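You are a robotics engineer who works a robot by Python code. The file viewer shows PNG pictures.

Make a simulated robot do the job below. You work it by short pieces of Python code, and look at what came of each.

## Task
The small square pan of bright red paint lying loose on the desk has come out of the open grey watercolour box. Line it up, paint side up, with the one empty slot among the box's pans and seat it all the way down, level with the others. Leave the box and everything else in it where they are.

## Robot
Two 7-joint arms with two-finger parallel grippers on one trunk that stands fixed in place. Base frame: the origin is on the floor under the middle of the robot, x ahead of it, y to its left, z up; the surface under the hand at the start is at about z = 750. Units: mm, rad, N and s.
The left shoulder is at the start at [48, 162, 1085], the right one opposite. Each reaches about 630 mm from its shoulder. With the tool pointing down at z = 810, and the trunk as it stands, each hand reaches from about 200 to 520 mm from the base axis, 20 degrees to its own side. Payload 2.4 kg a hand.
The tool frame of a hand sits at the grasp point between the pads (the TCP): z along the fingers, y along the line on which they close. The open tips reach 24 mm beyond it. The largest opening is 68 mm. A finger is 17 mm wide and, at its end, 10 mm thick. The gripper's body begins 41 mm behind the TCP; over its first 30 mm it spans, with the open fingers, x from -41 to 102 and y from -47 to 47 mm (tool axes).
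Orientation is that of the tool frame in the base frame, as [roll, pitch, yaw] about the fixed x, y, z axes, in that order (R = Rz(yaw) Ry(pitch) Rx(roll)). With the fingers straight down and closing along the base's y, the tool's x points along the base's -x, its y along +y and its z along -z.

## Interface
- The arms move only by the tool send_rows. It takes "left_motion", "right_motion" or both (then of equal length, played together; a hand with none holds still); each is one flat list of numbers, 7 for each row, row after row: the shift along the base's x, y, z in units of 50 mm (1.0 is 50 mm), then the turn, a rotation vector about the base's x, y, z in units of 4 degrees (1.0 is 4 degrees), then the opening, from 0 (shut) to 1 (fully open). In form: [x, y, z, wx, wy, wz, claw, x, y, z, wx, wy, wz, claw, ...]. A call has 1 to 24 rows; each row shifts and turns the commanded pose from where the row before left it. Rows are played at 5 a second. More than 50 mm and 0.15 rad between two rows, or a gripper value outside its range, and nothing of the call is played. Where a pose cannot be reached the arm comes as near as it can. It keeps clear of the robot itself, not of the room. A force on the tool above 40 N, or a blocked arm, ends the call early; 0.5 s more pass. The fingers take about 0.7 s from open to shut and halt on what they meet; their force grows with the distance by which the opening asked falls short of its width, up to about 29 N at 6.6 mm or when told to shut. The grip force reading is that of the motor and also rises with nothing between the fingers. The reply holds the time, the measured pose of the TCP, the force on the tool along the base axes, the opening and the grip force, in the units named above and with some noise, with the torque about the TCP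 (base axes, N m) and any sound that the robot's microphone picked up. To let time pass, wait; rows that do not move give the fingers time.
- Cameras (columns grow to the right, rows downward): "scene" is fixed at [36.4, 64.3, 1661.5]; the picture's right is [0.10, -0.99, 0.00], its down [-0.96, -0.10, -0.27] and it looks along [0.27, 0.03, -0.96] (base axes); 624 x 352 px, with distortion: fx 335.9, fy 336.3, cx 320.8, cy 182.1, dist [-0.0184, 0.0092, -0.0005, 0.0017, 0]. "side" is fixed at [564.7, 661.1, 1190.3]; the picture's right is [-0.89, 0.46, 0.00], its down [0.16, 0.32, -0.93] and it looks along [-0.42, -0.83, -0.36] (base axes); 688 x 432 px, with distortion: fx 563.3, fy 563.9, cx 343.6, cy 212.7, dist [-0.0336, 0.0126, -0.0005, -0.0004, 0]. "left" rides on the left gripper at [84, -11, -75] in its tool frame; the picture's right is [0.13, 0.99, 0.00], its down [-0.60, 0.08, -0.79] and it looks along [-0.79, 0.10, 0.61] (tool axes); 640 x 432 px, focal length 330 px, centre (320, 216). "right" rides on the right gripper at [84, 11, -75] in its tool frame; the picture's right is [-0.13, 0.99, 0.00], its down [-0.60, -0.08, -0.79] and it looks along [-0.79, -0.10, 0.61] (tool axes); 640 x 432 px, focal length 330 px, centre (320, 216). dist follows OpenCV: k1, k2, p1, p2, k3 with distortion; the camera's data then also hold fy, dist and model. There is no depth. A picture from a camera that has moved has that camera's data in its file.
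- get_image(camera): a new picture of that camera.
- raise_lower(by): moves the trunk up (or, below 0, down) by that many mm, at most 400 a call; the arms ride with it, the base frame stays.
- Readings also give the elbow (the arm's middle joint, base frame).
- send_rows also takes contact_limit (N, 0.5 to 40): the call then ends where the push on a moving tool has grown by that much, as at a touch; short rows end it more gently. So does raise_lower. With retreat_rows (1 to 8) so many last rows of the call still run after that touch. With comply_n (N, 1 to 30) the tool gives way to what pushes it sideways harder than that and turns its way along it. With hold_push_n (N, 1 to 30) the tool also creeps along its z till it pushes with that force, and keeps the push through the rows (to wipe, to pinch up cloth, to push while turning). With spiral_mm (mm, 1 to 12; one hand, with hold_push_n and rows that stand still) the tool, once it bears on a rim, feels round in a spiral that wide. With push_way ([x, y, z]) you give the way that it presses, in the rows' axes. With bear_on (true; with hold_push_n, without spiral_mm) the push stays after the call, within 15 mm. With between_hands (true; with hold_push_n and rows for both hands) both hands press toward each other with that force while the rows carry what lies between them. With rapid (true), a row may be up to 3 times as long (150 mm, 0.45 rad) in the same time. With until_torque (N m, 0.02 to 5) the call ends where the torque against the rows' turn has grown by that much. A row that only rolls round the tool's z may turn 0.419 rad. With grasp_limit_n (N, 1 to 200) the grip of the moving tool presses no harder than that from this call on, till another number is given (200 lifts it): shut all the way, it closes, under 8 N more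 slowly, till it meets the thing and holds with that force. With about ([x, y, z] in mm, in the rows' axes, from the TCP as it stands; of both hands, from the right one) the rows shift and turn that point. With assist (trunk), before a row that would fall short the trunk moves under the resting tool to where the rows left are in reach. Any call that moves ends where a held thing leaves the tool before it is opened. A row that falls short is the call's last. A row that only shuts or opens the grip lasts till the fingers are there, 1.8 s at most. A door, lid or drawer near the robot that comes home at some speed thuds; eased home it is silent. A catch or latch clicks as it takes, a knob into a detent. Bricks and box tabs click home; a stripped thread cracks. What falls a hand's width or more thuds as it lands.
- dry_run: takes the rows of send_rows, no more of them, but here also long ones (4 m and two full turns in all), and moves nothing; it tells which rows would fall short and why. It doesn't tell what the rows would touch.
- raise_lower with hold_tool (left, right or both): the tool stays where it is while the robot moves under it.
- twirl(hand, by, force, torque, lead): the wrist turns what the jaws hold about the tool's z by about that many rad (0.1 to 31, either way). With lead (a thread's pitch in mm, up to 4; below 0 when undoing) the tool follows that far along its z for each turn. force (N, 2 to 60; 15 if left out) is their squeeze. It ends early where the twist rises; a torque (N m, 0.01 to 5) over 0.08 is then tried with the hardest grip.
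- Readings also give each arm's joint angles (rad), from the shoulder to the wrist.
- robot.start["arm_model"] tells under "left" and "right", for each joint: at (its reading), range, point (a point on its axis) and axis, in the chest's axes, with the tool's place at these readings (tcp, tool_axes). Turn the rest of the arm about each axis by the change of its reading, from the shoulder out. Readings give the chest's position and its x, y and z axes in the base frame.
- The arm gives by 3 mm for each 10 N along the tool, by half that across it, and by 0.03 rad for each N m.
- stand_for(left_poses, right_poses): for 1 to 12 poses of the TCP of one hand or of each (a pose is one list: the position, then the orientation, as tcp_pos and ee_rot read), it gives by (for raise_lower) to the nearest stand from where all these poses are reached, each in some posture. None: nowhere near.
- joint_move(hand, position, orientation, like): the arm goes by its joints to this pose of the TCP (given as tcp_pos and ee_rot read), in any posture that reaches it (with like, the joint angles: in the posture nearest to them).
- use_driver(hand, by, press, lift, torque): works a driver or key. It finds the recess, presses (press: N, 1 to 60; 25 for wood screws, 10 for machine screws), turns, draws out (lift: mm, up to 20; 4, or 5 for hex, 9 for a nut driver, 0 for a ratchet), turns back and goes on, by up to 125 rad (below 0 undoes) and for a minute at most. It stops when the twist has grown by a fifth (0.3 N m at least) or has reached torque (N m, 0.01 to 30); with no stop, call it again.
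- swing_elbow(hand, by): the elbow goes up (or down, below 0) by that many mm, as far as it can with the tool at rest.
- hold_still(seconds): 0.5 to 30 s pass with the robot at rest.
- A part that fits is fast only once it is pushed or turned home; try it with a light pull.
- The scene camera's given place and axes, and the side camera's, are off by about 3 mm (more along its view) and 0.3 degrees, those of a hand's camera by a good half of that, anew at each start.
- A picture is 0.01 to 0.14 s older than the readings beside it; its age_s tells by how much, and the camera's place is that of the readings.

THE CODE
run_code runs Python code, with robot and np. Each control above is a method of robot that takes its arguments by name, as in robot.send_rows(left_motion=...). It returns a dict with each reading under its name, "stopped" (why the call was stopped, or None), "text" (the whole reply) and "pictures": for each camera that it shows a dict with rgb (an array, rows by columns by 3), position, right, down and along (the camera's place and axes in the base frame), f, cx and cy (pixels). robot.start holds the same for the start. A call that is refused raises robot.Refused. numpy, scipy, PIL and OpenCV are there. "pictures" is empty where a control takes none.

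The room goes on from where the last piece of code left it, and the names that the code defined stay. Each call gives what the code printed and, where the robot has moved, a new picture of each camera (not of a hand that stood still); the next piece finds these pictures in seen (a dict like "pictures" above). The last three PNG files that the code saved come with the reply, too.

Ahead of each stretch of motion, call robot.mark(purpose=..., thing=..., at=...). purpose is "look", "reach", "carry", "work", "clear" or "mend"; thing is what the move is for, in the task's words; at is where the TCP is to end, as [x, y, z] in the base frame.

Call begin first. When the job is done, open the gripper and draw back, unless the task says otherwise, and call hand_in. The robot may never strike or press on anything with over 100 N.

Request:
begin()

```text
The code runs in /workdir/runs/start0.
time_s: 0.0
left_tcp_pos: [399.3, 205.7, 1085.8]
left_ee_rot: [-3.141, -0.002, -3.14]
left_contact_force: [-0.5, -0.1, -0.8]
left_wrist_torque: [-0.01, 0.0, -0.02]
left_gripper_width: 67.9
left_finger_force: 0.1
left_joint angles: [2.037, 0.77, -1.401, 1.4, 1.765, -2.014, 0.695]
left_elbow: [226.1, 310.5, 1155.8]
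right_tcp_pos: [441.2, -124.0, 991.6]
right_ee_rot: [-3.14, 0.001, 3.14]
right_contact_force: [0.2, 0.1, -0.2]
right_wrist_torque: [-0.01, 0.01, -0.02]
right_gripper_width: 68.1
right_finger_force: 0.1
right_joint angles: [1.557, 0.456, -1.011, 1.321, 1.306, -2.019, 0.77]
right_elbow: [275.5, -245.8, 1069.8]
trunk travel left (down, up): [-300.0, 550.0]
chest position: [35.6, 0.8, 1088.0]
chest axes: [[0.9928, -0.0003, -0.12], [0.0002, 1.0, -0.0005], [0.12, 0.0005, 0.9928]]
at 0 s; pictures: scene, right, left, side
```

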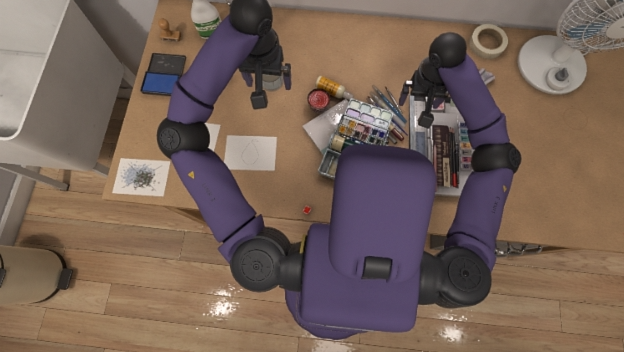

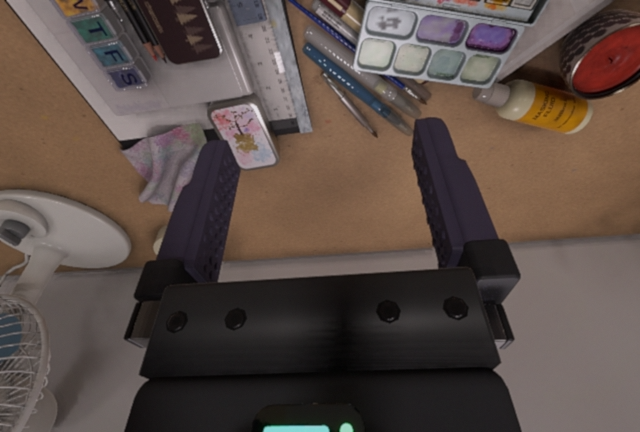

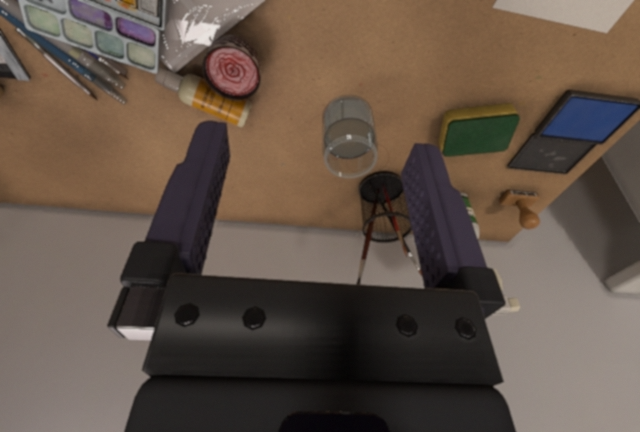

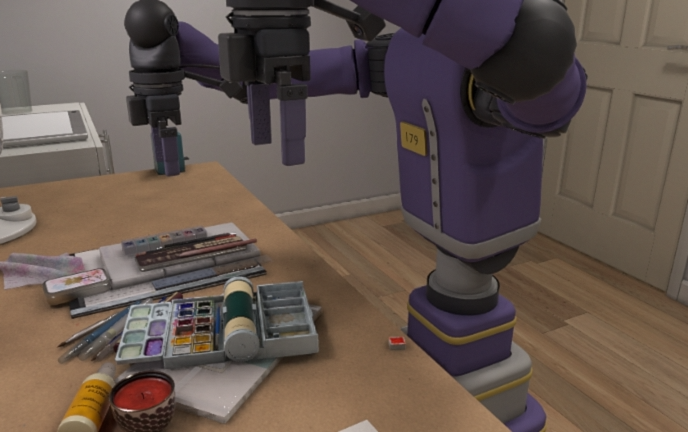

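```python
import cv2, numpy as np
from PIL import Image
S=robot.start
print(S.keys())
for k,v in S['pictures'].items():
    print(k,{a:(b if a!='rgb' else b.shape) for a,b in v.items()})
def crop(p,x0,y0,x1,y1,s,name):
    im=Image.fromarray(p['rgb'] if isinstance(p,dict) else p).crop((x0,y0,x1,y1)).resize(((x1-x0)*s,(y1-y0)*s),Image.BICUBIC); im.save(name)
crop(S['pictures']['side'],90,250,430,400,4,'a.png')
crop(S['pictures']['scene'],280,70,440,230,6,'b.png')
print(S['arm_model'])
```

```text
dict_keys(['stopped', 'text', 'time_s', 'left_tcp_pos', 'left_ee_rot', 'left_contact_force', 'left_wrist_torque', 'left_gripper_width', 'left_finger_force', 'left_joint angles', 'left_elbow', 'right_tcp_pos', 'right_ee_rot', 'right_contact_force', 'right_wrist_torque', 'right_gripper_width', 'right_finger_force', 'right_joint angles', 'right_elbow', 'trunk travel left (down, up)', 'chest position', 'chest axes', 'pictures', 'arm_model'])
scene {'position': array([  36.4,   64.3, 1661.5]), 'right': array([ 0.1019, -0.9948,  0.    ]), 'down': array([-0.9569, -0.098 , -0.2733]), 'along': array([ 0.2719,  0.0278, -0.9619]), 'f': 335.9, 'cx': 320.8, 'cy': 182.1, 'fy': 336.3, 'dist': array([-0.0184,  0.0092, -0.0005,  0.0017,  0.    ]), 'model': 'radial', 'age_s': 0.078, 'rgb': (352, 624, 3)}
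right {'position': array([ 358.8, -113.6, 1067.7]), 'right': array([ 1.294e-01,  9.916e-01, -2.000e-04]), 'down': array([ 0.6035, -0.0786,  0.7935]), 'along': array([ 0.7868, -0.1028, -0.6086]), 'f': 329.8, 'cx': 320.0, 'cy': 216.0, 'age_s': 0.075, 'rgb': (432, 640, 3)}
left {'position': array([ 314.3,  193.4, 1161.4]), 'right': array([-1.292e-01,  9.916e-01, -4.000e-04]), 'down': array([0.6053, 0.0792, 0.7921]), 'along': array([ 0.7855,  0.1021, -0.6105]), 'f': 329.8, 'cx': 320.0, 'cy': 216.0, 'age_s': 0.074, 'rgb': (432, 640, 3)}
side {'position': array([ 564.7,  661.1, 1190.3]), 'right': array([-0.8905,  0.455 ,  0.    ]), 'down': array([ 0.1634,  0.3198, -0.9333]), 'along': array([-0.4246, -0.8311, -0.3591]), 'f': 563.3, 'cx': 343.6, 'cy': 212.7, 'fy': 563.9, 'dist': array([-0.0336,  0.0126, -0.0005, -0.0004,  0.    ]), 'model': 'radial', 'age_s': 0.088, 'rgb': (432, 688, 3)}
{'left': {'at': [2.0368, 0.77039, -1.4008, 1.39906, 1.76366, -2.01394, 0.69464], 'range': [[-1.15192, 2.96706], [-0.40143, 2.56563], [-2.56563, 2.56563], [0.03491, 2.51327], [-2.86234, 2.86234], [-2.00713, 2.00713], [-3.00197, 3.00197]], 'point': [[13.6, 100.5, -0.1], [13.6, 161.6, -0.1], [59.4, 211.6, 23.3], [180.5, 309.7, 90.1], [239.5, 290.0, 132.6], [335.0, 203.2, 209.4], [341.8, 203.2, 154.8]], 'axis': [[0.0001, -1.0, -0.0005], [-0.4545, -0.0005, 0.8907], [-0.6392, -0.6963, -0.3265], [0.5529, -0.1209, -0.8244], [-0.636, 0.5781, -0.5113], [-0.6344, -0.7688, -0.0802], [-0.1242, -0.001, 0.9923]], 'slides': [False, False, False, False, False, False, False], 'tcp': [355.6, 203.3, 44.6], 'tool_axes': [[-0.9923, -0.0009, -0.1242], [-0.001, 1.0, 0.0008], [0.1242, 0.001, -0.9923]]}, 'right': {'at': [1.55596, 0.45605, -1.00967, 1.32087, 1.30603, -2.01917, 0.76952], 'range': [[-1.15192, 2.96706], [-0.40143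, 2.56563], [-2.56563, 2.56563], [0.03491, 2.51327], [-2.86234, 2.86234], [-2.00713, 2.00713], [-3.00197, 3.00197]], 'point': [[13.6, -101.7, -0.3], [13.6, -162.8, -0.3], [78.0, -194.4, -0.9], [238.2, -248.2, 11.6], [300.1, -220.0, 44.1], [388.4, -125.8, 120.7], [395.3, -125.9, 66.2]], 'axis': [[0.0001, -1.0, -0.0005], [-0.0089, 0.0005, -1.0], [0.8978, -0.4403, -0.0082], [-0.2267, -0.4782, 0.8485], [0.5879, 0.6274, 0.5107], [0.6901, -0.7183, 0.0879], [0.1254, -0.001, -0.9921]], 'slides': [False, False, False, False, False, False, False], 'tcp': [409.2, -126.0, -44.0], 'tool_axes': [[-0.9921, 0.0, -0.1254], [0.0002, 1.0, -0.0009], [0.1254, -0.001, -0.9921]]}}
at 0 s; pictures: a.png, b.png
```

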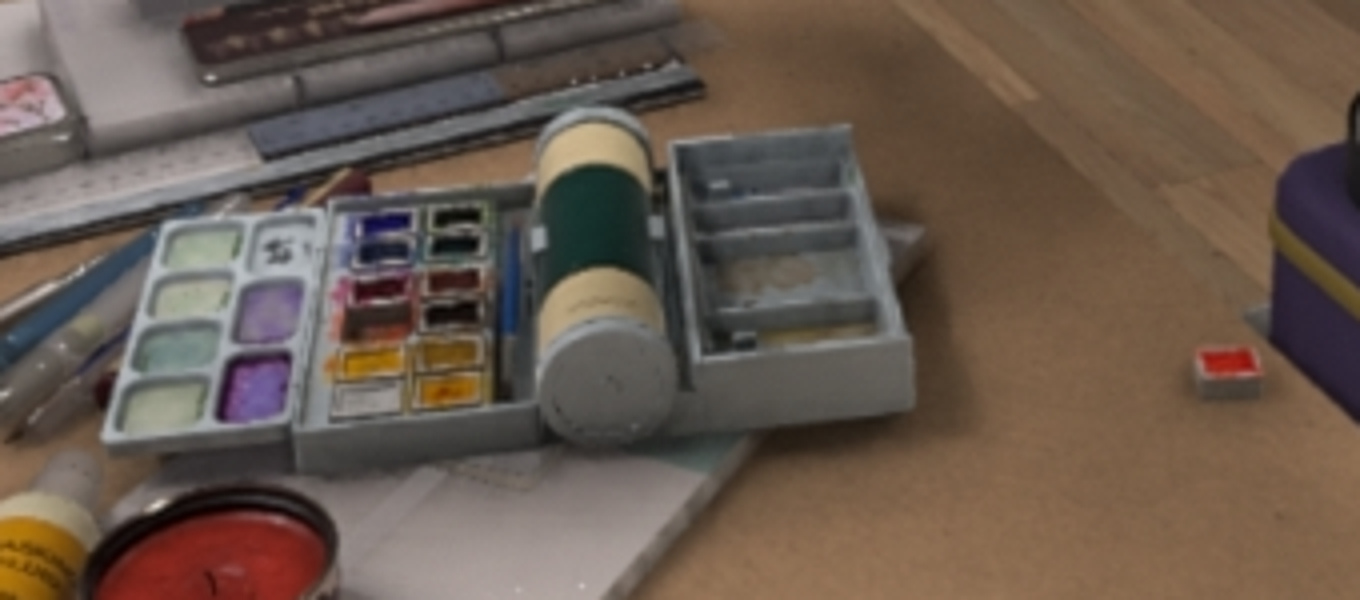

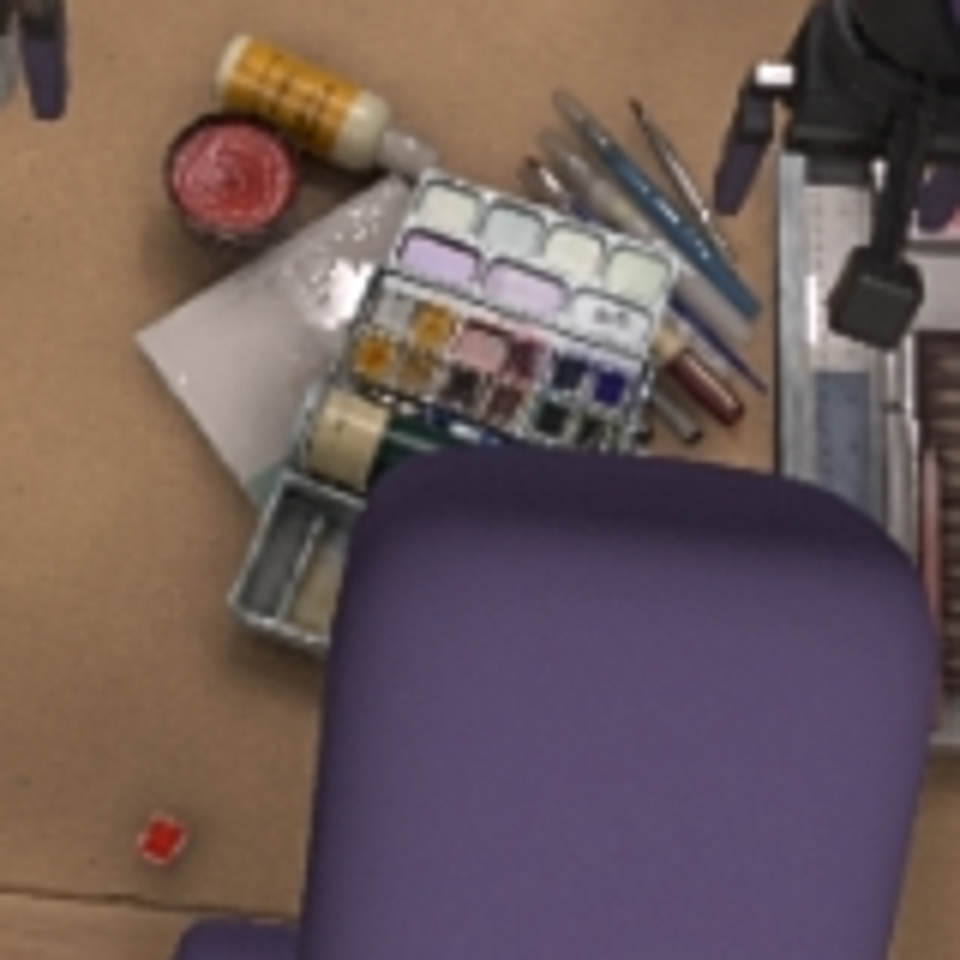

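```python
def avg(cam,n=8):
    ps=[robot.get_image(camera=cam) for _ in range(n)]
    ps=[p['pictures'][cam] if 'pictures' in p else p for p in ps]
    p=dict(ps[-1]); p['rgb']=np.mean([q['rgb'].astype(float) for q in ps],0).round().astype(np.uint8); return p
sc=avg('scene'); sd=avg('side')
def ray(p,u,v):
    K=np.array([[p['f'],0,p['cx']],[0,p.get('fy',p['f']),p['cy']],[0,0,1]],float)
    d=np.array(p.get('dist',np.zeros(5)),float)
    x,y=cv2.undistortPoints(np.array([[[u,v]]],float),K,d)[0,0]
    r=x*np.array(p['right'])+y*np.array(p['down'])+np.array(p['along'])
    return np.array(p['position'],float),r/np.linalg.norm(r)
def onz(p,u,v,z):
    o,r=ray(p,u,v); return o+r*(z-o[2])/r[2]
def proj(p,X):
    X=np.atleast_2d(np.array(X,float))-p['position']
    R=np.array([p['right'],p['down'],p['along']])
    K=np.array([[p['f'],0,p['cx']],[0,p.get('fy',p['f']),p['cy']],[0,0,1]],float)
    d=np.array(p.get('dist',np.zeros(5)),float)
    return cv2.projectPoints(X@R.T,np.zeros(3),np.zeros(3),K,d)[0][:,0]
def tri(obs):
    A=np.zeros((3,3));b=np.zeros(3)
    for p,u,v in obs:
        o,r=ray(p,u,v);M=np.eye(3)-np.outer(r,r);A+=M;b+=M@o
    X=np.linalg.solve(A,b)
    return X,[ (proj(p,X)[0]-[u,v]).round(1) for p,u,v in obs]
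def crop(p,x0,y0,x1,y1,s,name,grid=10):
    im=np.array(Image.fromarray(p['rgb'] if isinstance(p,dict) else p).crop((x0,y0,x1,y1)).resize(((x1-x0)*s,(y1-y0)*s),Image.BICUBIC))
    if grid:
        for x in range((x0//grid+1)*grid,x1,grid):
            X=int((x-x0+.5)*s); cv2.line(im,(X,0),(X,8),(0,255,255),1); cv2.putText(im,str(x),(X-12,20),0,.4,(0,255,255),1)
        for y in range((y0//grid+1)*grid,y1,grid):
            Y=int((y-y0+.5)*s); cv2.line(im,(0,Y),(8,Y),(0,255,255),1); cv2.putText(im,str(y),(10,Y+4),0,.4,(0,255,255),1)
    Image.fromarray(im).save(name)
crop(sd,155,290,235,370,12,'a.png')
crop(sc,330,100,400,160,14,'b.png')
a=cv2.resize(sd['rgb'][325:360,380:415],None,fx=16,fy=16,interpolation=cv2.INTER_CUBIC)
b=cv2.resize(sc['rgb'][193:228,290:325],None,fx=16,fy=16,interpolation=cv2.INTER_CUBIC)
Image.fromarray(np.hstack([a,b])).save('c.png')
print(tri([(sc,306.5,209.3),(sd,396.5,340)]))
print(tri([(sc,280+484/6-.5,70+345/6-.5),(sd,90+378/4-.5,250+320/4-.5)]))
```

```text
(array([210.01105032, 121.5902848 , 760.82118215]), [array([-0.1,  0.1]), array([-0.4, -0.1])])
(array([461.78223564,  -5.9915225 , 777.14633354]), [array([ 0.1, -0.2]), array([0.3, 0.1])])
at 0 s; pictures: a.png, b.png, c.png
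```

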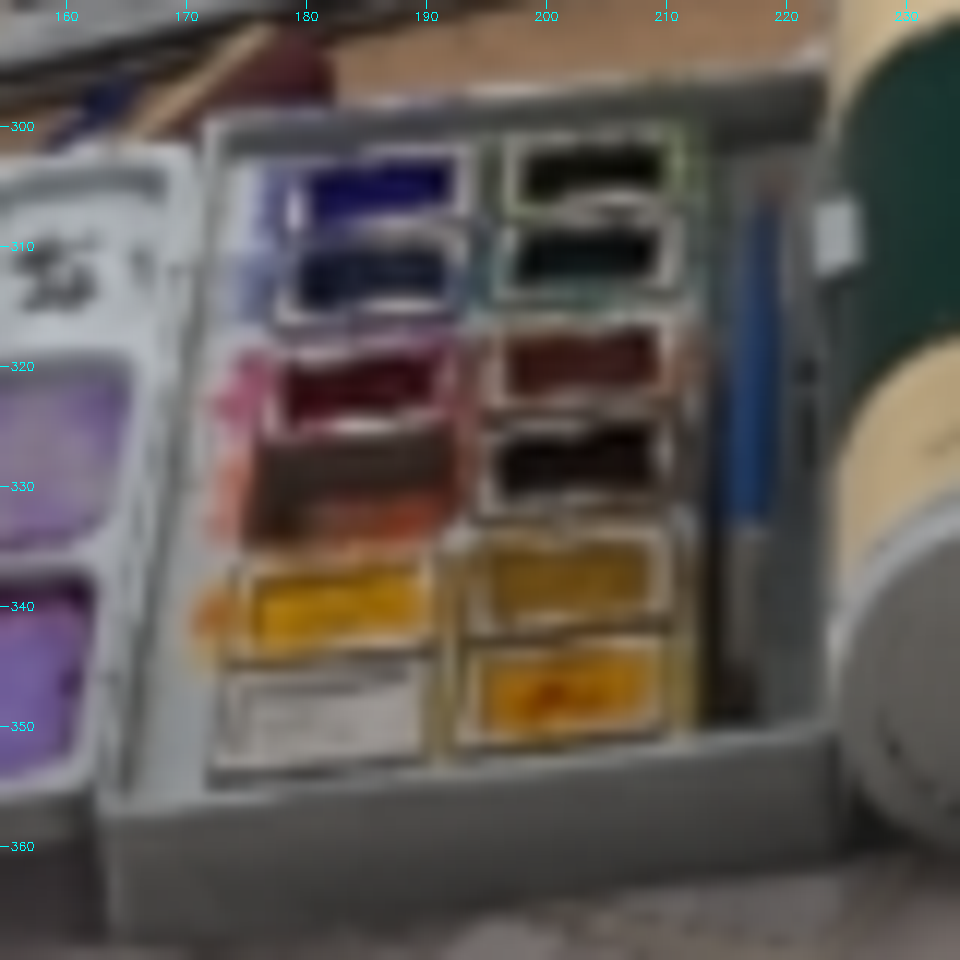

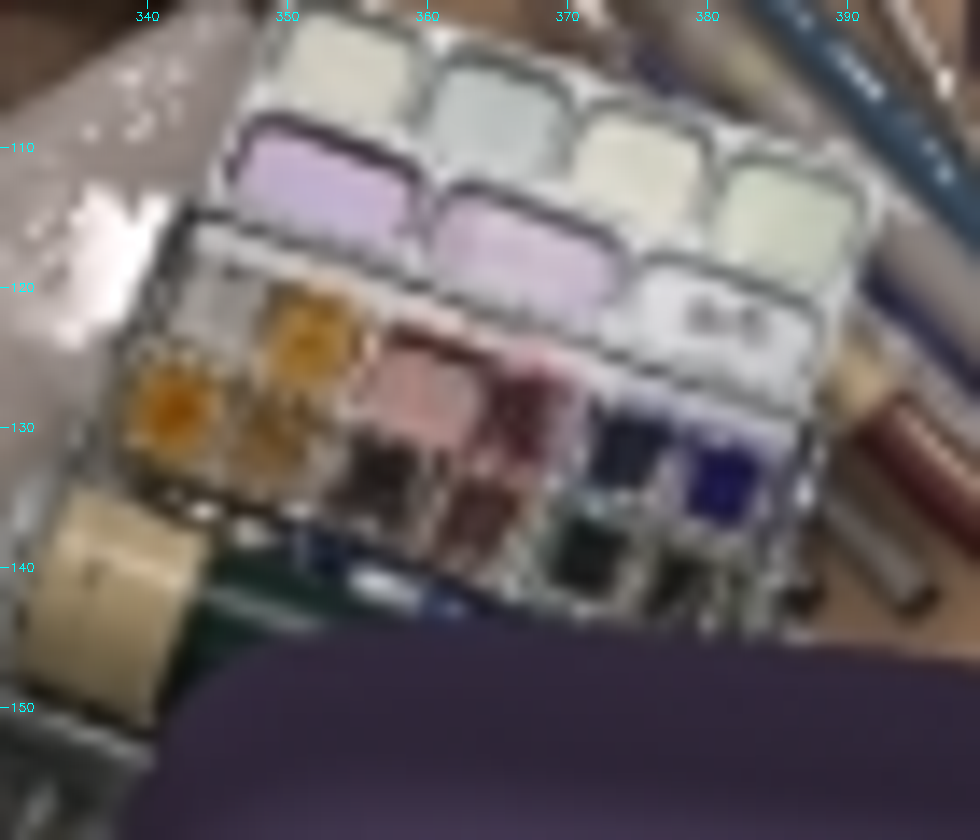

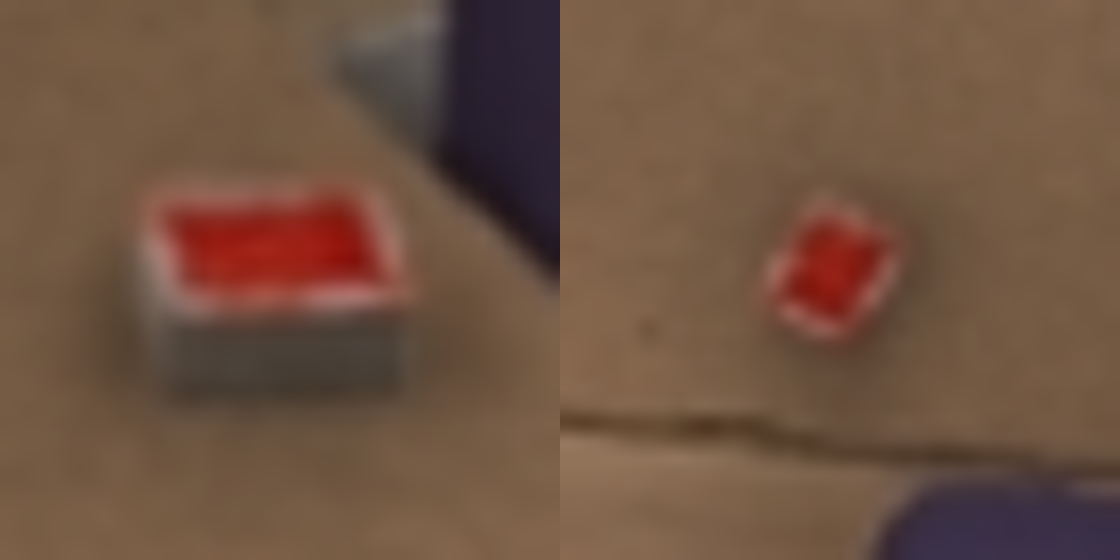

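```python
cs=[(828,192),(908,240),(835,348),(760,300)]
cs=[(290+(x-560)/16-.5,193+y/16-.5) for x,y in cs]
ds=[(138,198),(374,185),(410,302),(170,317)]
ds=[(380+x/16-.5,325+y/16-.5) for x,y in ds]
for p,c in((sc,cs),(sd,ds)):
    P=np.array([onz(p,u,v,760.5) for u,v in c]);print(P.round(1),P.mean(0))
    for i in range(4):
        d=P[(i+1)%4]-P[i];print(np.linalg.norm(d).round(1),np.degrees(np.arctan2(d[1],d[0])).round(1))
# pans centres
A={'white':((215,300),(322,720)),'yel':((310,340),(338,605)),'mag':((520,412),(360,390)),'pblue':((627,450),(373,278)),'ultra':((722,483),(380,188)),
'or':((170,410),(572,692)),'ochre':((272,443),(572,582)),'umber':((378,483),(578,462)),'sienna':((478,517),(583,362)),'virid':((585,557),(590,255)),'sap':((685,592),(595,170))}
PP={}
for k,(a,b) in A.items():
    X,e=tri([(sc,330+a[0]/14-.5,100+a[1]/14-.5),(sd,155+b[0]/12-.5,290+b[1]/12-.5)]);PP[k]=X;print(k,X.round(1),e)
for a,b in(('white','ultra'),('or','sap'),('or','white'),('virid','pblue')):
    d=PP[b]-PP[a];print(a,b,np.linalg.norm(d),np.degrees(np.arctan2(d[1],d[0])))
```

```text
[[223.7 123.5 760.5]
 [216.8 109.  760.5]
 [197.  119.3 760.5]
 [203.9 132.9 760.5]] [210.32878856 121.14491222 760.5       ]
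16.1 -115.4
22.3 152.5
15.3 63.2
21.9 -25.4
[[215.5 110.1 760.5]
 [196.7 117.5 760.5]
 [203.4 133.5 760.5]
 [222.2 126.3 760.5]] [209.46126504 121.84848193 760.5       ]
20.2 158.3
17.3 67.3
20.2 -21.1
17.5 -112.6
white [475.4  39.5 778.2] [array([ 0., -0.]), array([-0.,  0.])]
yel [468.9  19.2 778. ] [array([ 0.1, -0.2]), array([0.3, 0.1])]
mag [457.3 -24.7 777.1] [array([ 0. , -0.1]), array([0.1, 0. ])]
pblue [450.8 -46.9 778. ] [array([ 0.1, -0.1]), array([0.1, 0.1])]
ultra [445.5 -66.6 778.3] [array([ 0.1, -0.1]), array([0.2, 0.1])]
or [450.4  46.4 778. ] [array([ 0.1, -0.2]), array([0.3, 0.1])]
ochre [445.3  25.2 777.5] [array([ 0.1, -0.1]), array([0.2, 0.1])]
umber [438.8   2.9 777.9] [array([ 0.1, -0.2]), array([0.4, 0.2])]
sienna [433.2 -17.8 777.8] [array([ 0.1, -0.1]), array([0.3, 0.1])]
virid [426.7 -40.  778.2] [array([ 0.1, -0.2]), array([0.4, 0.1])]
sap [421.2 -60.6 777.5] [array([ 0.1, -0.1]), array([0.2, 0.1])]
white ultra 110.27582287344188 -105.7212006030292
or sap 110.9231409178592 -105.2498060335256
or white 25.926097393810892 -15.491874728789767
virid pblue 25.087128104218557 -16.080533000608483
at 0 s; pictures: none, as the robot has not moved
```

```python
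from scipy.spatial.transform import Rotation as Rot
def Rof(e): return Rot.from_euler('xyz',e)
def Rdown(deg): return Rot.from_euler('z',deg,degrees=True)*Rot.from_euler('xyz',[np.pi,0,np.pi])
def seg(p0,R0,g0,p1,R1,g1,n,ease=True):
    p0=np.array(p0,float);p1=np.array(p1,float)
    rv=(R1*R0.inv()).as_rotvec(degrees=True)
    t=np.linspace(0,1,n+1); s=(1-np.cos(np.pi*t))/2 if ease else t
    rows=[]
    for i in range(n):
        d=s[i+1]-s[i]; rows.append(list((p1-p0)*d/50)+list(rv*d/4)+[g0+(g1-g0)*s[i+1]])
    return rows
flat=lambda rows:[float(x) for r in rows for x in r]
def show(r):
    for k in ('stopped','time_s','left_tcp_pos','left_ee_rot','left_contact_force','left_wrist_torque','left_gripper_width','left_finger_force','left_joint angles','left_elbow','chest position'):
        print(k,r.get(k))
p0=np.array(S['left_tcp_pos']);R0=Rof(S['left_ee_rot'])
rows=seg(p0,R0,1,[210,121,850],Rdown(-23),.6,10)+seg([210,121,850],Rdown(-23),.6,[210,121,780],Rdown(-23),.6,2,False)+seg([210,121,780],Rdown(-23),.6,[210,121,850],Rdown(-23),.6,2,False)+seg([210,121,850],Rdown(-23),.6,[462,-3,850],Rdown(-15.5),.6,7,False)+seg([462,-3,850],Rdown(-15.5),.6,[462,-3,800],Rdown(-15.5),.6,2,False)
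print(robot.dry_run(left_motion=flat(rows))['text'])
print(robot.stand_for(left_poses=[[210,121,780]+list(Rdown(-23).as_euler('xyz')),[462,-3,800]+list(Rdown(-15.5).as_euler('xyz'))])['text'])
```

```text
left hand would fall short: row 8, 9, 22, 23 (row 8: joint 4 at its end (1 is at the shoulder); short by 13.0 mm and 0.017 rad; another posture of the arm reaches the last pose; with assist the robot looks for a place from which the rows are in reach)
by: -300.0
at 0 s; pictures: scene, side
```

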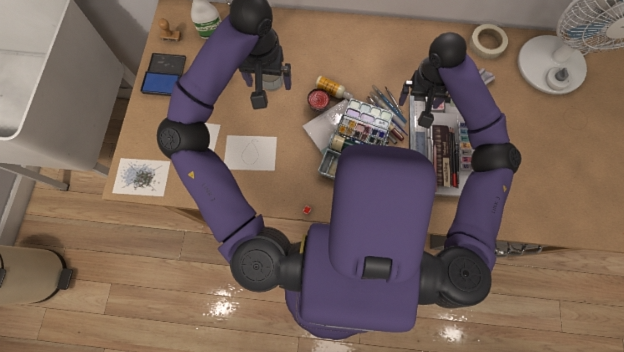

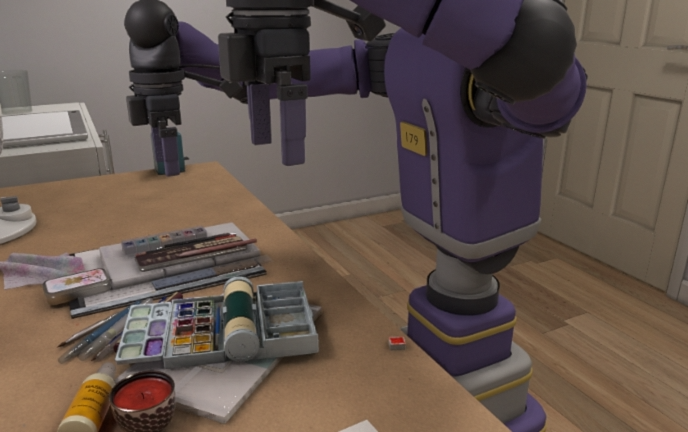

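```python
def dr(hand,pts):
    s=S; p=np.array(s[hand+'_tcp_pos']);R=Rof(s[hand+'_ee_rot']);rows=[]
    for q,Q,n in pts:
        rows+=seg(p,R,1,q,Q,1,n,False);p=q;R=Q
    return robot.dry_run(**{hand+'_motion':flat(rows)})['text']
E=lambda p,d:list(p)+list(Rdown(d).as_euler('xyz'))
print('slot',dr('left',[([420,100,900],Rdown(-15),4),([462,-3,850],Rdown(-15.5),4),([462,-3,800],Rdown(-15.5),5)]))
print('pan',dr('left',[([300,160,880],Rdown(-15),5),([210,121,830],Rdown(-23),4),([210,121,775],Rdown(-23),5)]))
print('both',dr('left',[([300,160,880],Rdown(-15),2),([210,121,830],Rdown(-23),2),([210,121,775],Rdown(-23),2),([210,121,830],Rdown(-23),1),([462,-3,850],Rdown(-15.5),6),([462,-3,800],Rdown(-15.5),5)]))
print('R slot',dr('right',[([462,-3,850],Rdown(-15.5),4),([462,-3,800],Rdown(-15.5),5)]))
print('R pan',dr('right',[([300,0,880],Rdown(-15),5),([210,121,830],Rdown(-23),4),([210,121,775],Rdown(-23),5)]))
for ps in ([E([210,121,780],-23)],[E([462,-3,800],-15.5)],[E([210,121,780],-23),E([462,-3,800],-15.5)],[E([210,121,780],-113),E([462,-3,800],-105.5)]):
    print(robot.stand_for(left_poses=ps)['text'],'|',robot.stand_for(right_poses=ps)['text'])
```

```text
slot every row is in reach
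pan left hand would fall short: row 9 (row 9: joint 4 at its end (1 is at the shoulder); short by 10.0 mm and 0.017 rad; another posture of the arm reaches the last pose; with assist the robot looks for a place from which the rows are in reach)
both left hand would fall short: row 4, 7 (row 4: joint 4 at its end (1 is at the shoulder); short by 10.0 mm and 0.017 rad; another posture of the arm reaches the last pose; with assist the robot looks for a place from which the rows are in reach)
R slot every row is in reach
R pan every row is in reach
by: 0.0 | by: 0.0
by: -200.0 | by: -200.0
by: -300.0 | by: -100.0
by: None | by: -200.0
at 0 s; pictures: scene, side
```

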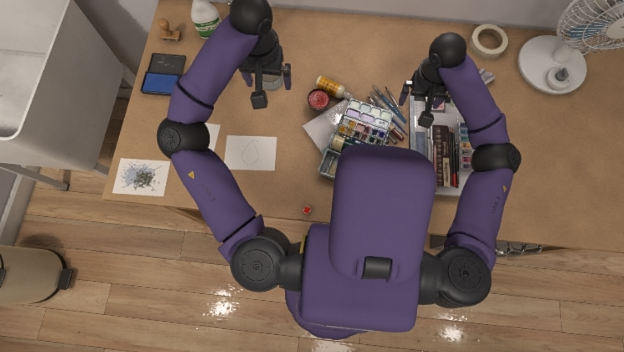

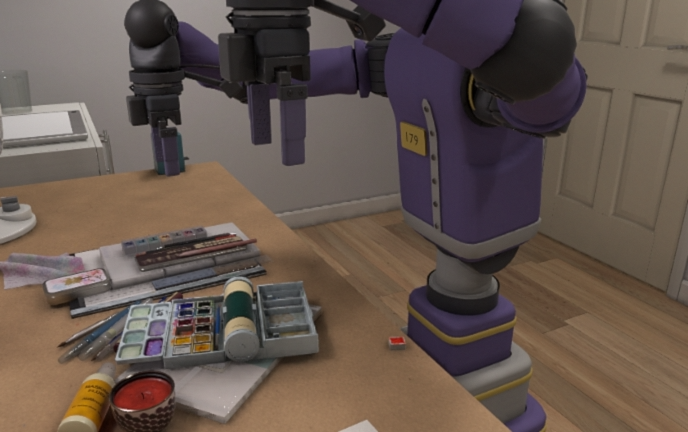

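```python
print(dr('right',[([210,121,825],Rdown(-23),8),([210,121,775],Rdown(-23),2),([225,115,850],Rdown(-23),2),([462,-3,850],Rdown(-15.5),7),([462,-3,795],Rdown(-15.5),4)]))
print(dr('right',[([210,121,825],Rdown(-23),8),([210,121,775],Rdown(-23),2),([225,115,850],Rdown(-23),2),([480,-3,850],Rdown(-15.5),7),([480,-3,785],Rdown(-15.5),4)]))
r0=avg('right',6); crop(r0,160,80,520,300,3,'a.png',20)
crop(sd,110,110,210,190,10,'b.png')
print(proj(sd,[np.array(S['right_tcp_pos'])+[0,a,-24] for a in(-39,39)]))
print(proj(sd,[np.array(S['left_tcp_pos'])+[0,a,-24] for a in(-39,39)]))
crop(sd,230,70,330,180,9,'c.png')
```

```text
every row is in reach
right hand would fall short: row 20, 22, 23 (row 20: the arm is stretched; short by 9.0 mm and 0.0 rad; the last pose is in reach with the trunk moved by -50.0 mm; with assist the robot looks for a place from which the rows are in reach)
[[161.54679189 160.48768595]
 [172.26949855 174.61041615]]
[[260.70288875 143.02168087]
 [292.24436791 163.61849456]]
at 0 s; pictures: scene, side, a.png, b.png, c.png
```

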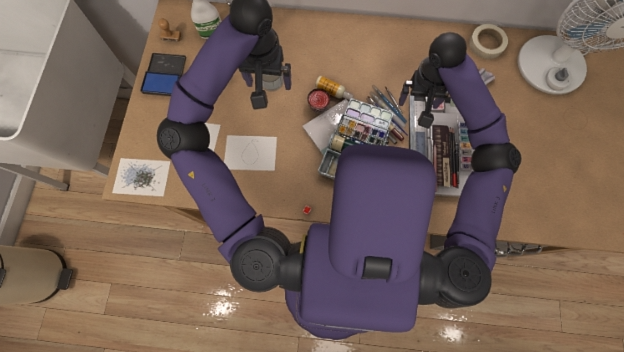

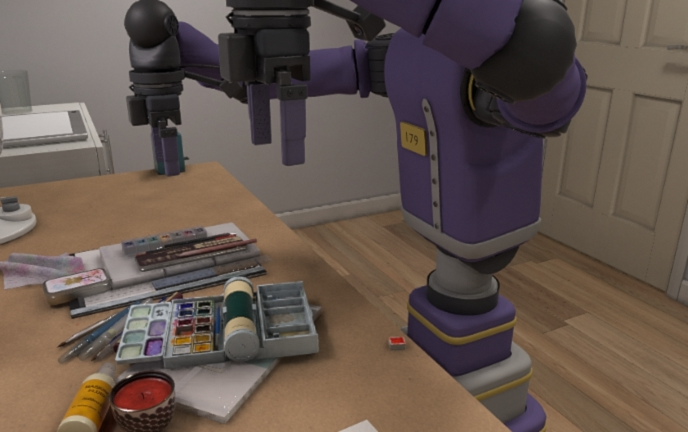

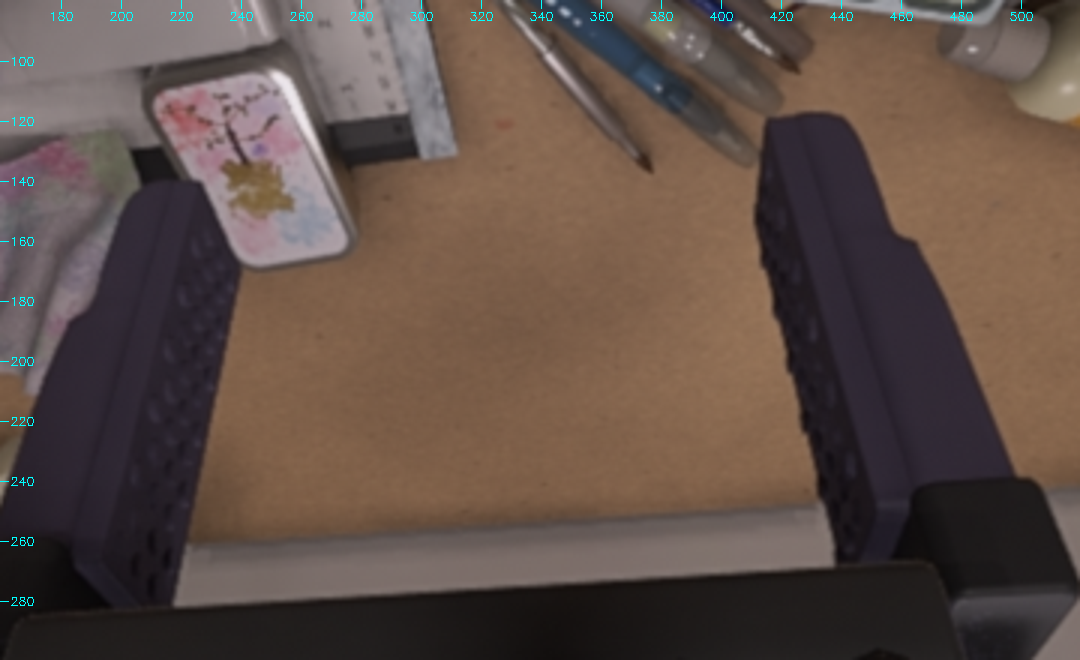

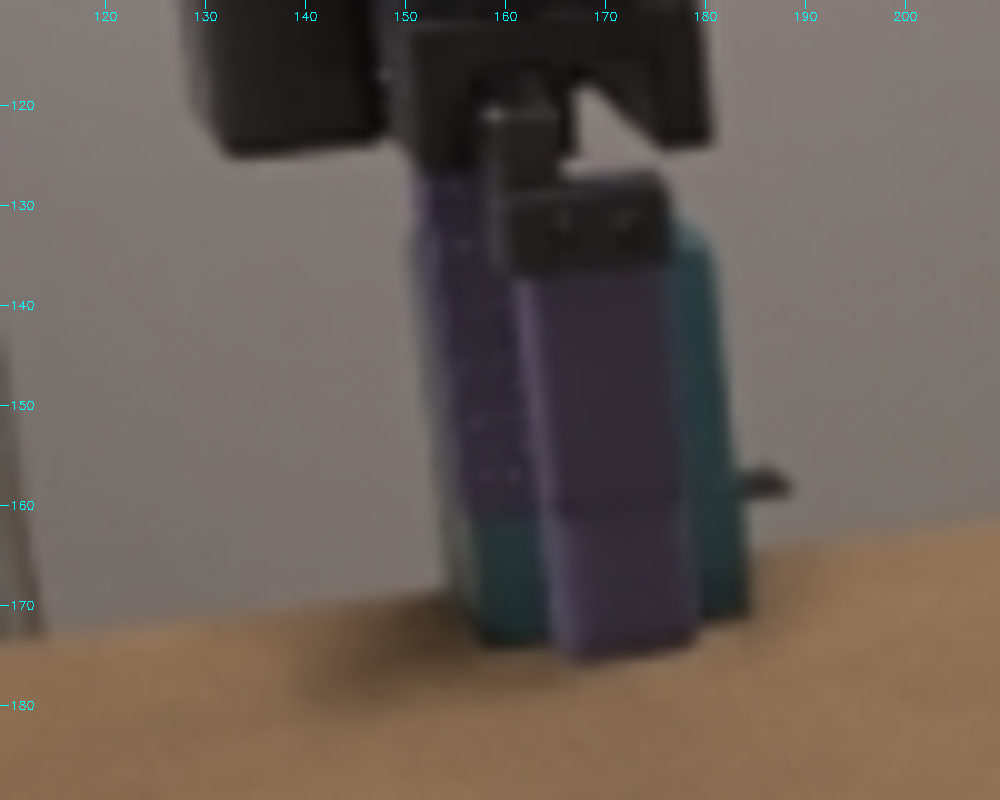

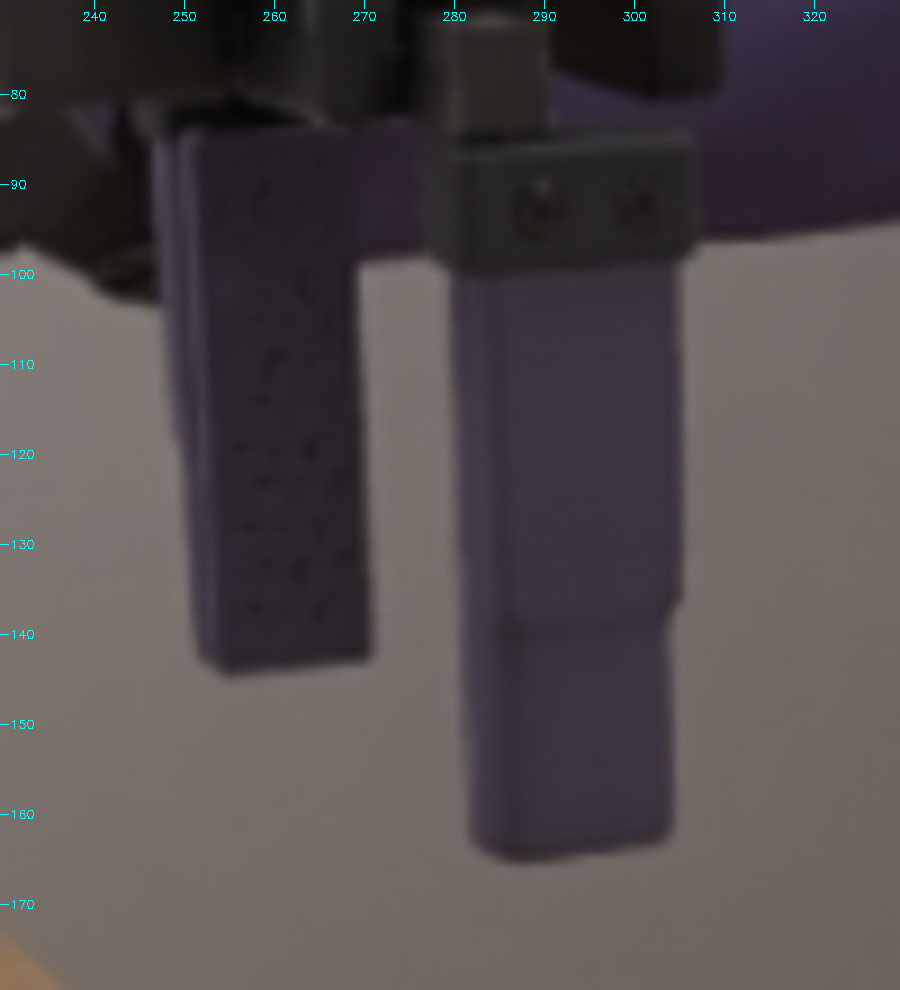

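```python
def ony(p,u,v,y):
    o,r=ray(p,u,v); return o+r*(y-o[1])/r[1]
print('torso bottom front',ony(sd,438,245,0),ony(sd,405,222,-80),ony(sd,480,260,90))
print('hip block',ony(sd,408,300,-70),ony(sd,450,322,70))
print('desk edge',[onz(sc,u,v,751).round() for u,v in((150,204),(290,218),(480,239))])
print('glass',onz(r0,0,0,750), onz(S['pictures']['left'],349,120,751),'brushpot',onz(S['pictures']['left'],381,188,751))
print('bottle',tri([(sc,338,142.5),(sd,240,320)]))
```

```text
torso bottom front [ 57.78517266   0.         819.85599289] [ 69.14755544 -80.         832.72869947] [ 48.5130947   90.         830.05369014]
hip block [ 62.30357028 -70.         685.31212206] [ 78.53866553  70.         722.31589283]
desk edge [array([182., 557., 751.]), array([184., 164., 751.]), array([ 179., -352.,  751.])]
glass [ 433.70824236 -399.01285493  750.        ] [606.05544977 274.51325326 751.        ] brushpot [744.31105508 362.19397508 751.        ]
bottle (array([398.31604882,  52.26581354, 805.40201681]), [array([ 0.6, -1. ]), array([2.3, 0.8])])
at 0 s; pictures: none, as the robot has not moved
```

```python
def show(r,h='right'):
    for k in ('stopped','time_s',h+'_tcp_pos',h+'_ee_rot',h+'_contact_force',h+'_wrist_torque',h+'_gripper_width',h+'_finger_force',h+'_joint angles',h+'_elbow','chest position'):
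        print(k,r.get(k))
robot.mark(purpose='reach',thing='red paint pan',at=[210,121,815])
r=robot.raise_lower(by=-100); print(r['text'])
S0=S; S=r
print(dr('right',[([210,121,825],Rdown(-23),8),([210,121,775],Rdown(-23),2),([225,115,850],Rdown(-23),2),([480,-3,850],Rdown(-15.5),7),([480,-3,785],Rdown(-15.5),4)]))
```

```text
time_s: 1.8
left_tcp_pos: [398.8, 204.3, 986.2]
left_ee_rot: [-3.141, -0.002, -3.139]
left_contact_force: [-0.4, -0.2, 0.3]
left_wrist_torque: [0.01, -0.05, -0.03]
left_gripper_width: 67.9
left_finger_force: 0.1
left_joint angles: [2.129, 0.827, -1.407, 1.511, 1.815, -2.012, 0.759]
left_elbow: [230.4, 323.1, 1055.1]
right_tcp_pos: [441.2, -125.3, 892.2]
right_ee_rot: [-3.138, 0.001, 3.14]
right_contact_force: [-0.7, 0.3, 0.3]
right_wrist_torque: [0.02, -0.01, 0.02]
right_gripper_width: 68.1
right_finger_force: 0.1
right_joint angles: [1.627, 0.517, -1.033, 1.45, 1.379, -2.021, 0.859]
right_elbow: [284.4, -262.5, 970.7]
trunk travel left (down, up): [-200.0, 650.0]
chest position: [51.3, 0.8, 987.0]
chest axes: [[0.9818, -0.0001, -0.1899], [0.0, 1.0, -0.0005], [0.1899, 0.0005, 0.9818]]
every row is in reach
at 2 s; pictures: scene, right, left, side
```

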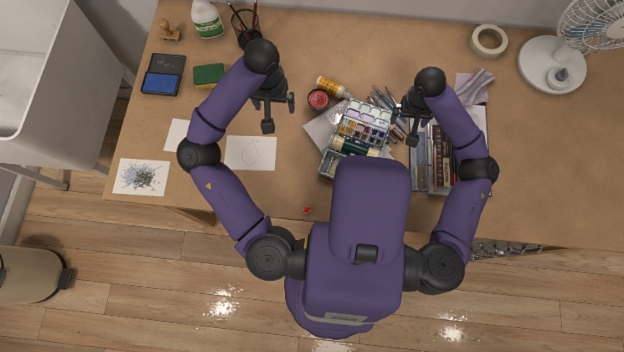

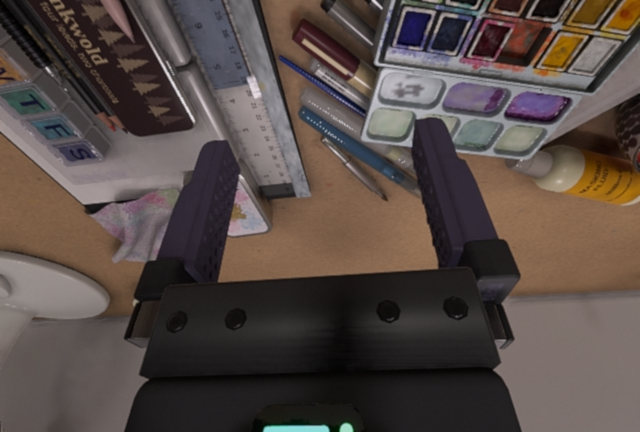

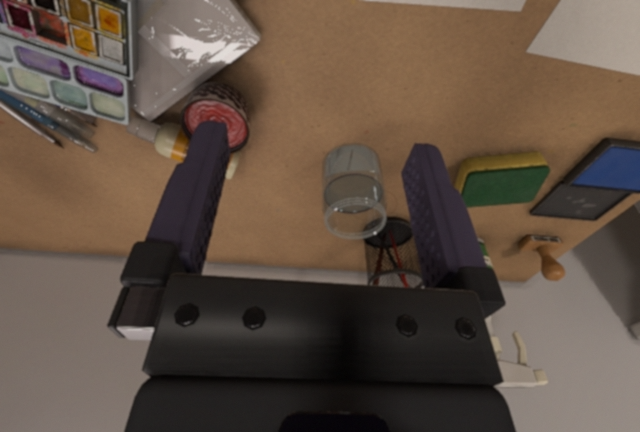

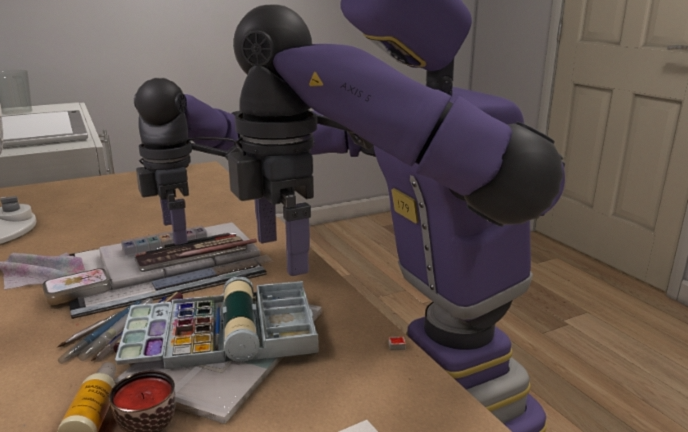

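```python
r1=avg('right',8); l1=avg('left',8); sc1=avg('scene',8); sd1=avg('side',8)
crop(r1,450,0,610,90,8,'a.png')
crop(l1,0,0,140,90,8,'b.png')
crop(sc1,315,95,405,185,10,'c.png')
```

```text
at 2 s; pictures: a.png, b.png, c.png
```

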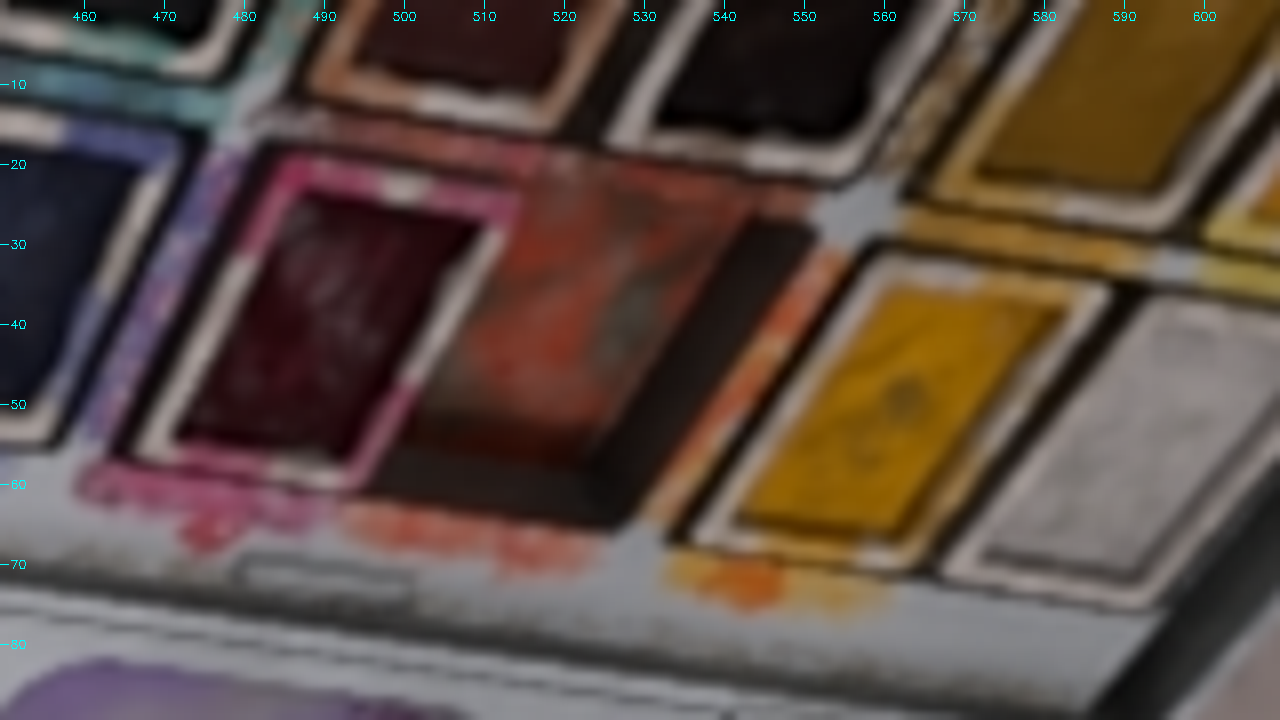

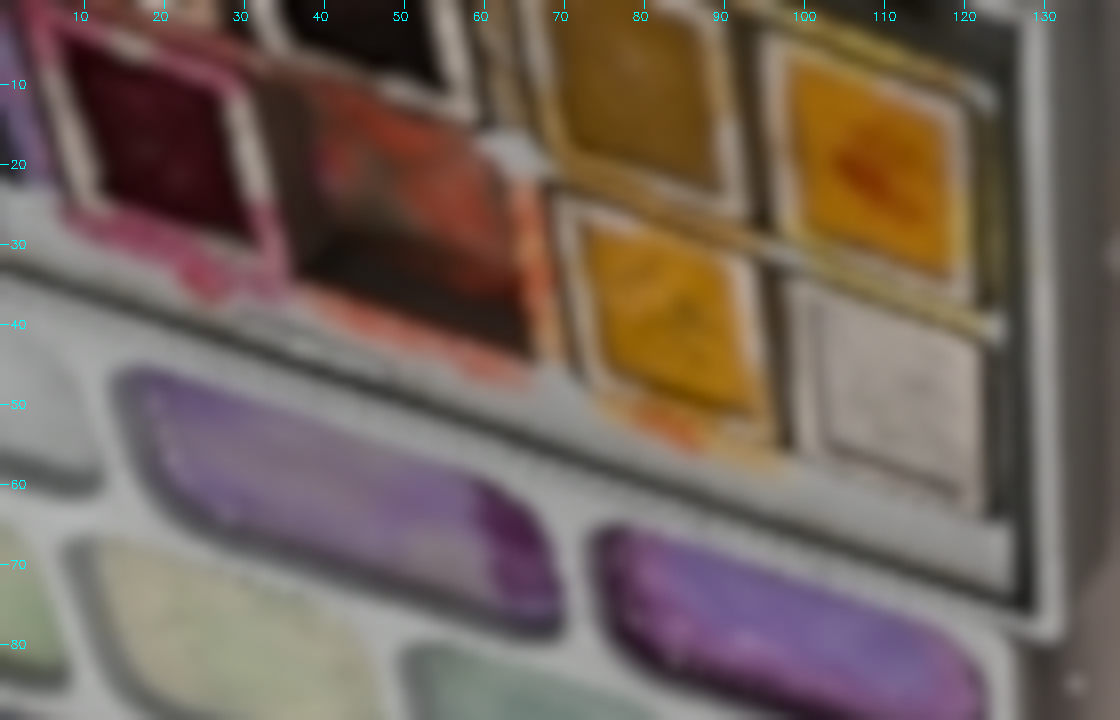

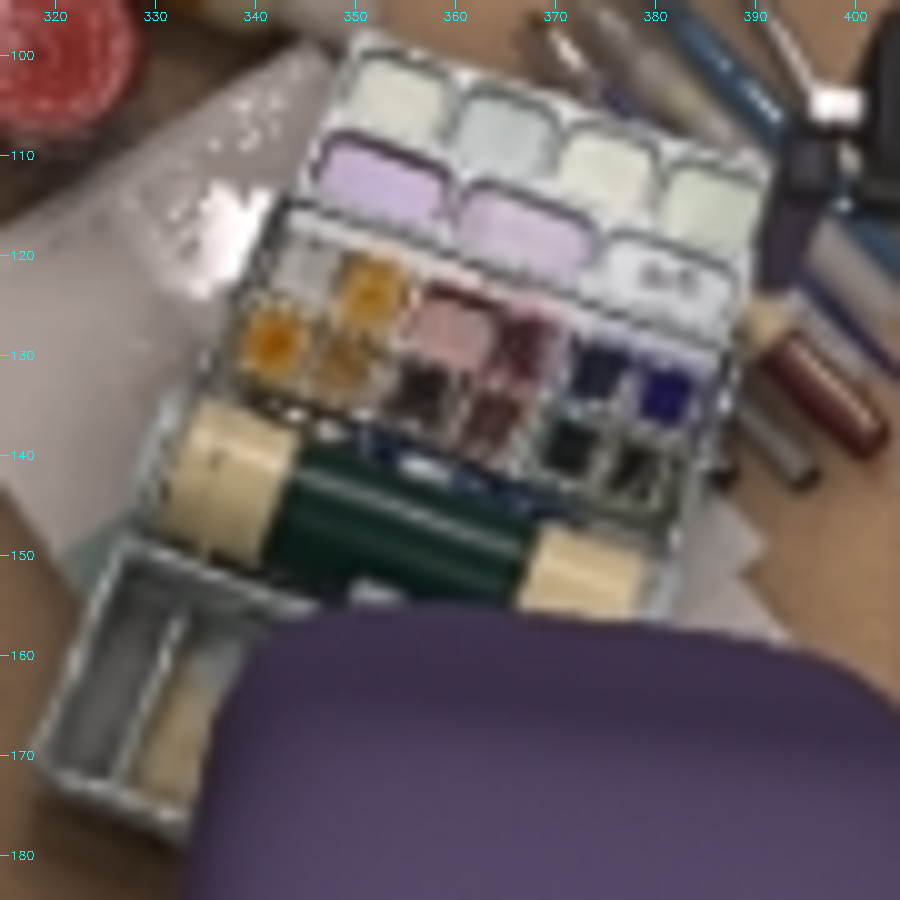

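```python
def ortho(p,c,z,deg,half=(30,30),s=12,ticks=5):
    # picture: up = +a (heading deg), left = +b
    a=np.array([np.cos(np.radians(deg)),np.sin(np.radians(deg)),0]);b=np.array([-a[1],a[0],0])
    H,W=int(2*half[0]*s),int(2*half[1]*s)
    ii,jj=np.mgrid[0:H,0:W]
    X=np.array([c[0],c[1],z])+(half[0]-ii/s)[...,None]*a+(half[1]-jj/s)[...,None]*b
    uv=proj(p,X.reshape(-1,3)).reshape(H,W,2).astype(np.float32)
    im=cv2.remap(p['rgb'],uv[...,0],uv[...,1],cv2.INTER_CUBIC)
    if ticks:
        for t in range(-100,101,ticks):
            for q in range(-100,101,ticks):
                cv2.circle(im,(int((half[1]-q)*s),int((half[0]-t)*s)),1 if (t or q) else 3,(0,255,255),-1)
    return im
f=lambda x0,y0,x,y,s=8:(x0+x/s-.5,y0+y/s-.5)
for a,b in(((855,205),(515,152)),((628,545),(548,378)),((1170,265),(780,247)),((612,527),(530,360))):
    print(tri([(r1,*f(450,0,*a)),(l1,*f(0,0,*b))]))
Image.fromarray(np.hstack([ortho(r1,(462,-3),778,-15.5,(25,35),10),ortho(l1,(462,-3),778,-15.5,(25,35),10)])).save('a.png')
```

```text
(array([452.9686562 ,   3.21664664, 775.21718484]), [array([-0.2,  1.3]), array([-0.1, -0.9])])
(array([476.08362383,  -3.59202581, 775.69196341]), [array([-0.2,  1.3]), array([-0.1, -0.9])])
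(array([459.31733812,  26.10528907, 775.58267145]), [array([-0.1,  0.5]), array([-0. , -0.3])])
(array([474.69765692,  -5.00159197, 775.15999471]), [array([-0.1,  1.2]), array([-0.1, -0.8])])
at 2 s; pictures: a.png
```

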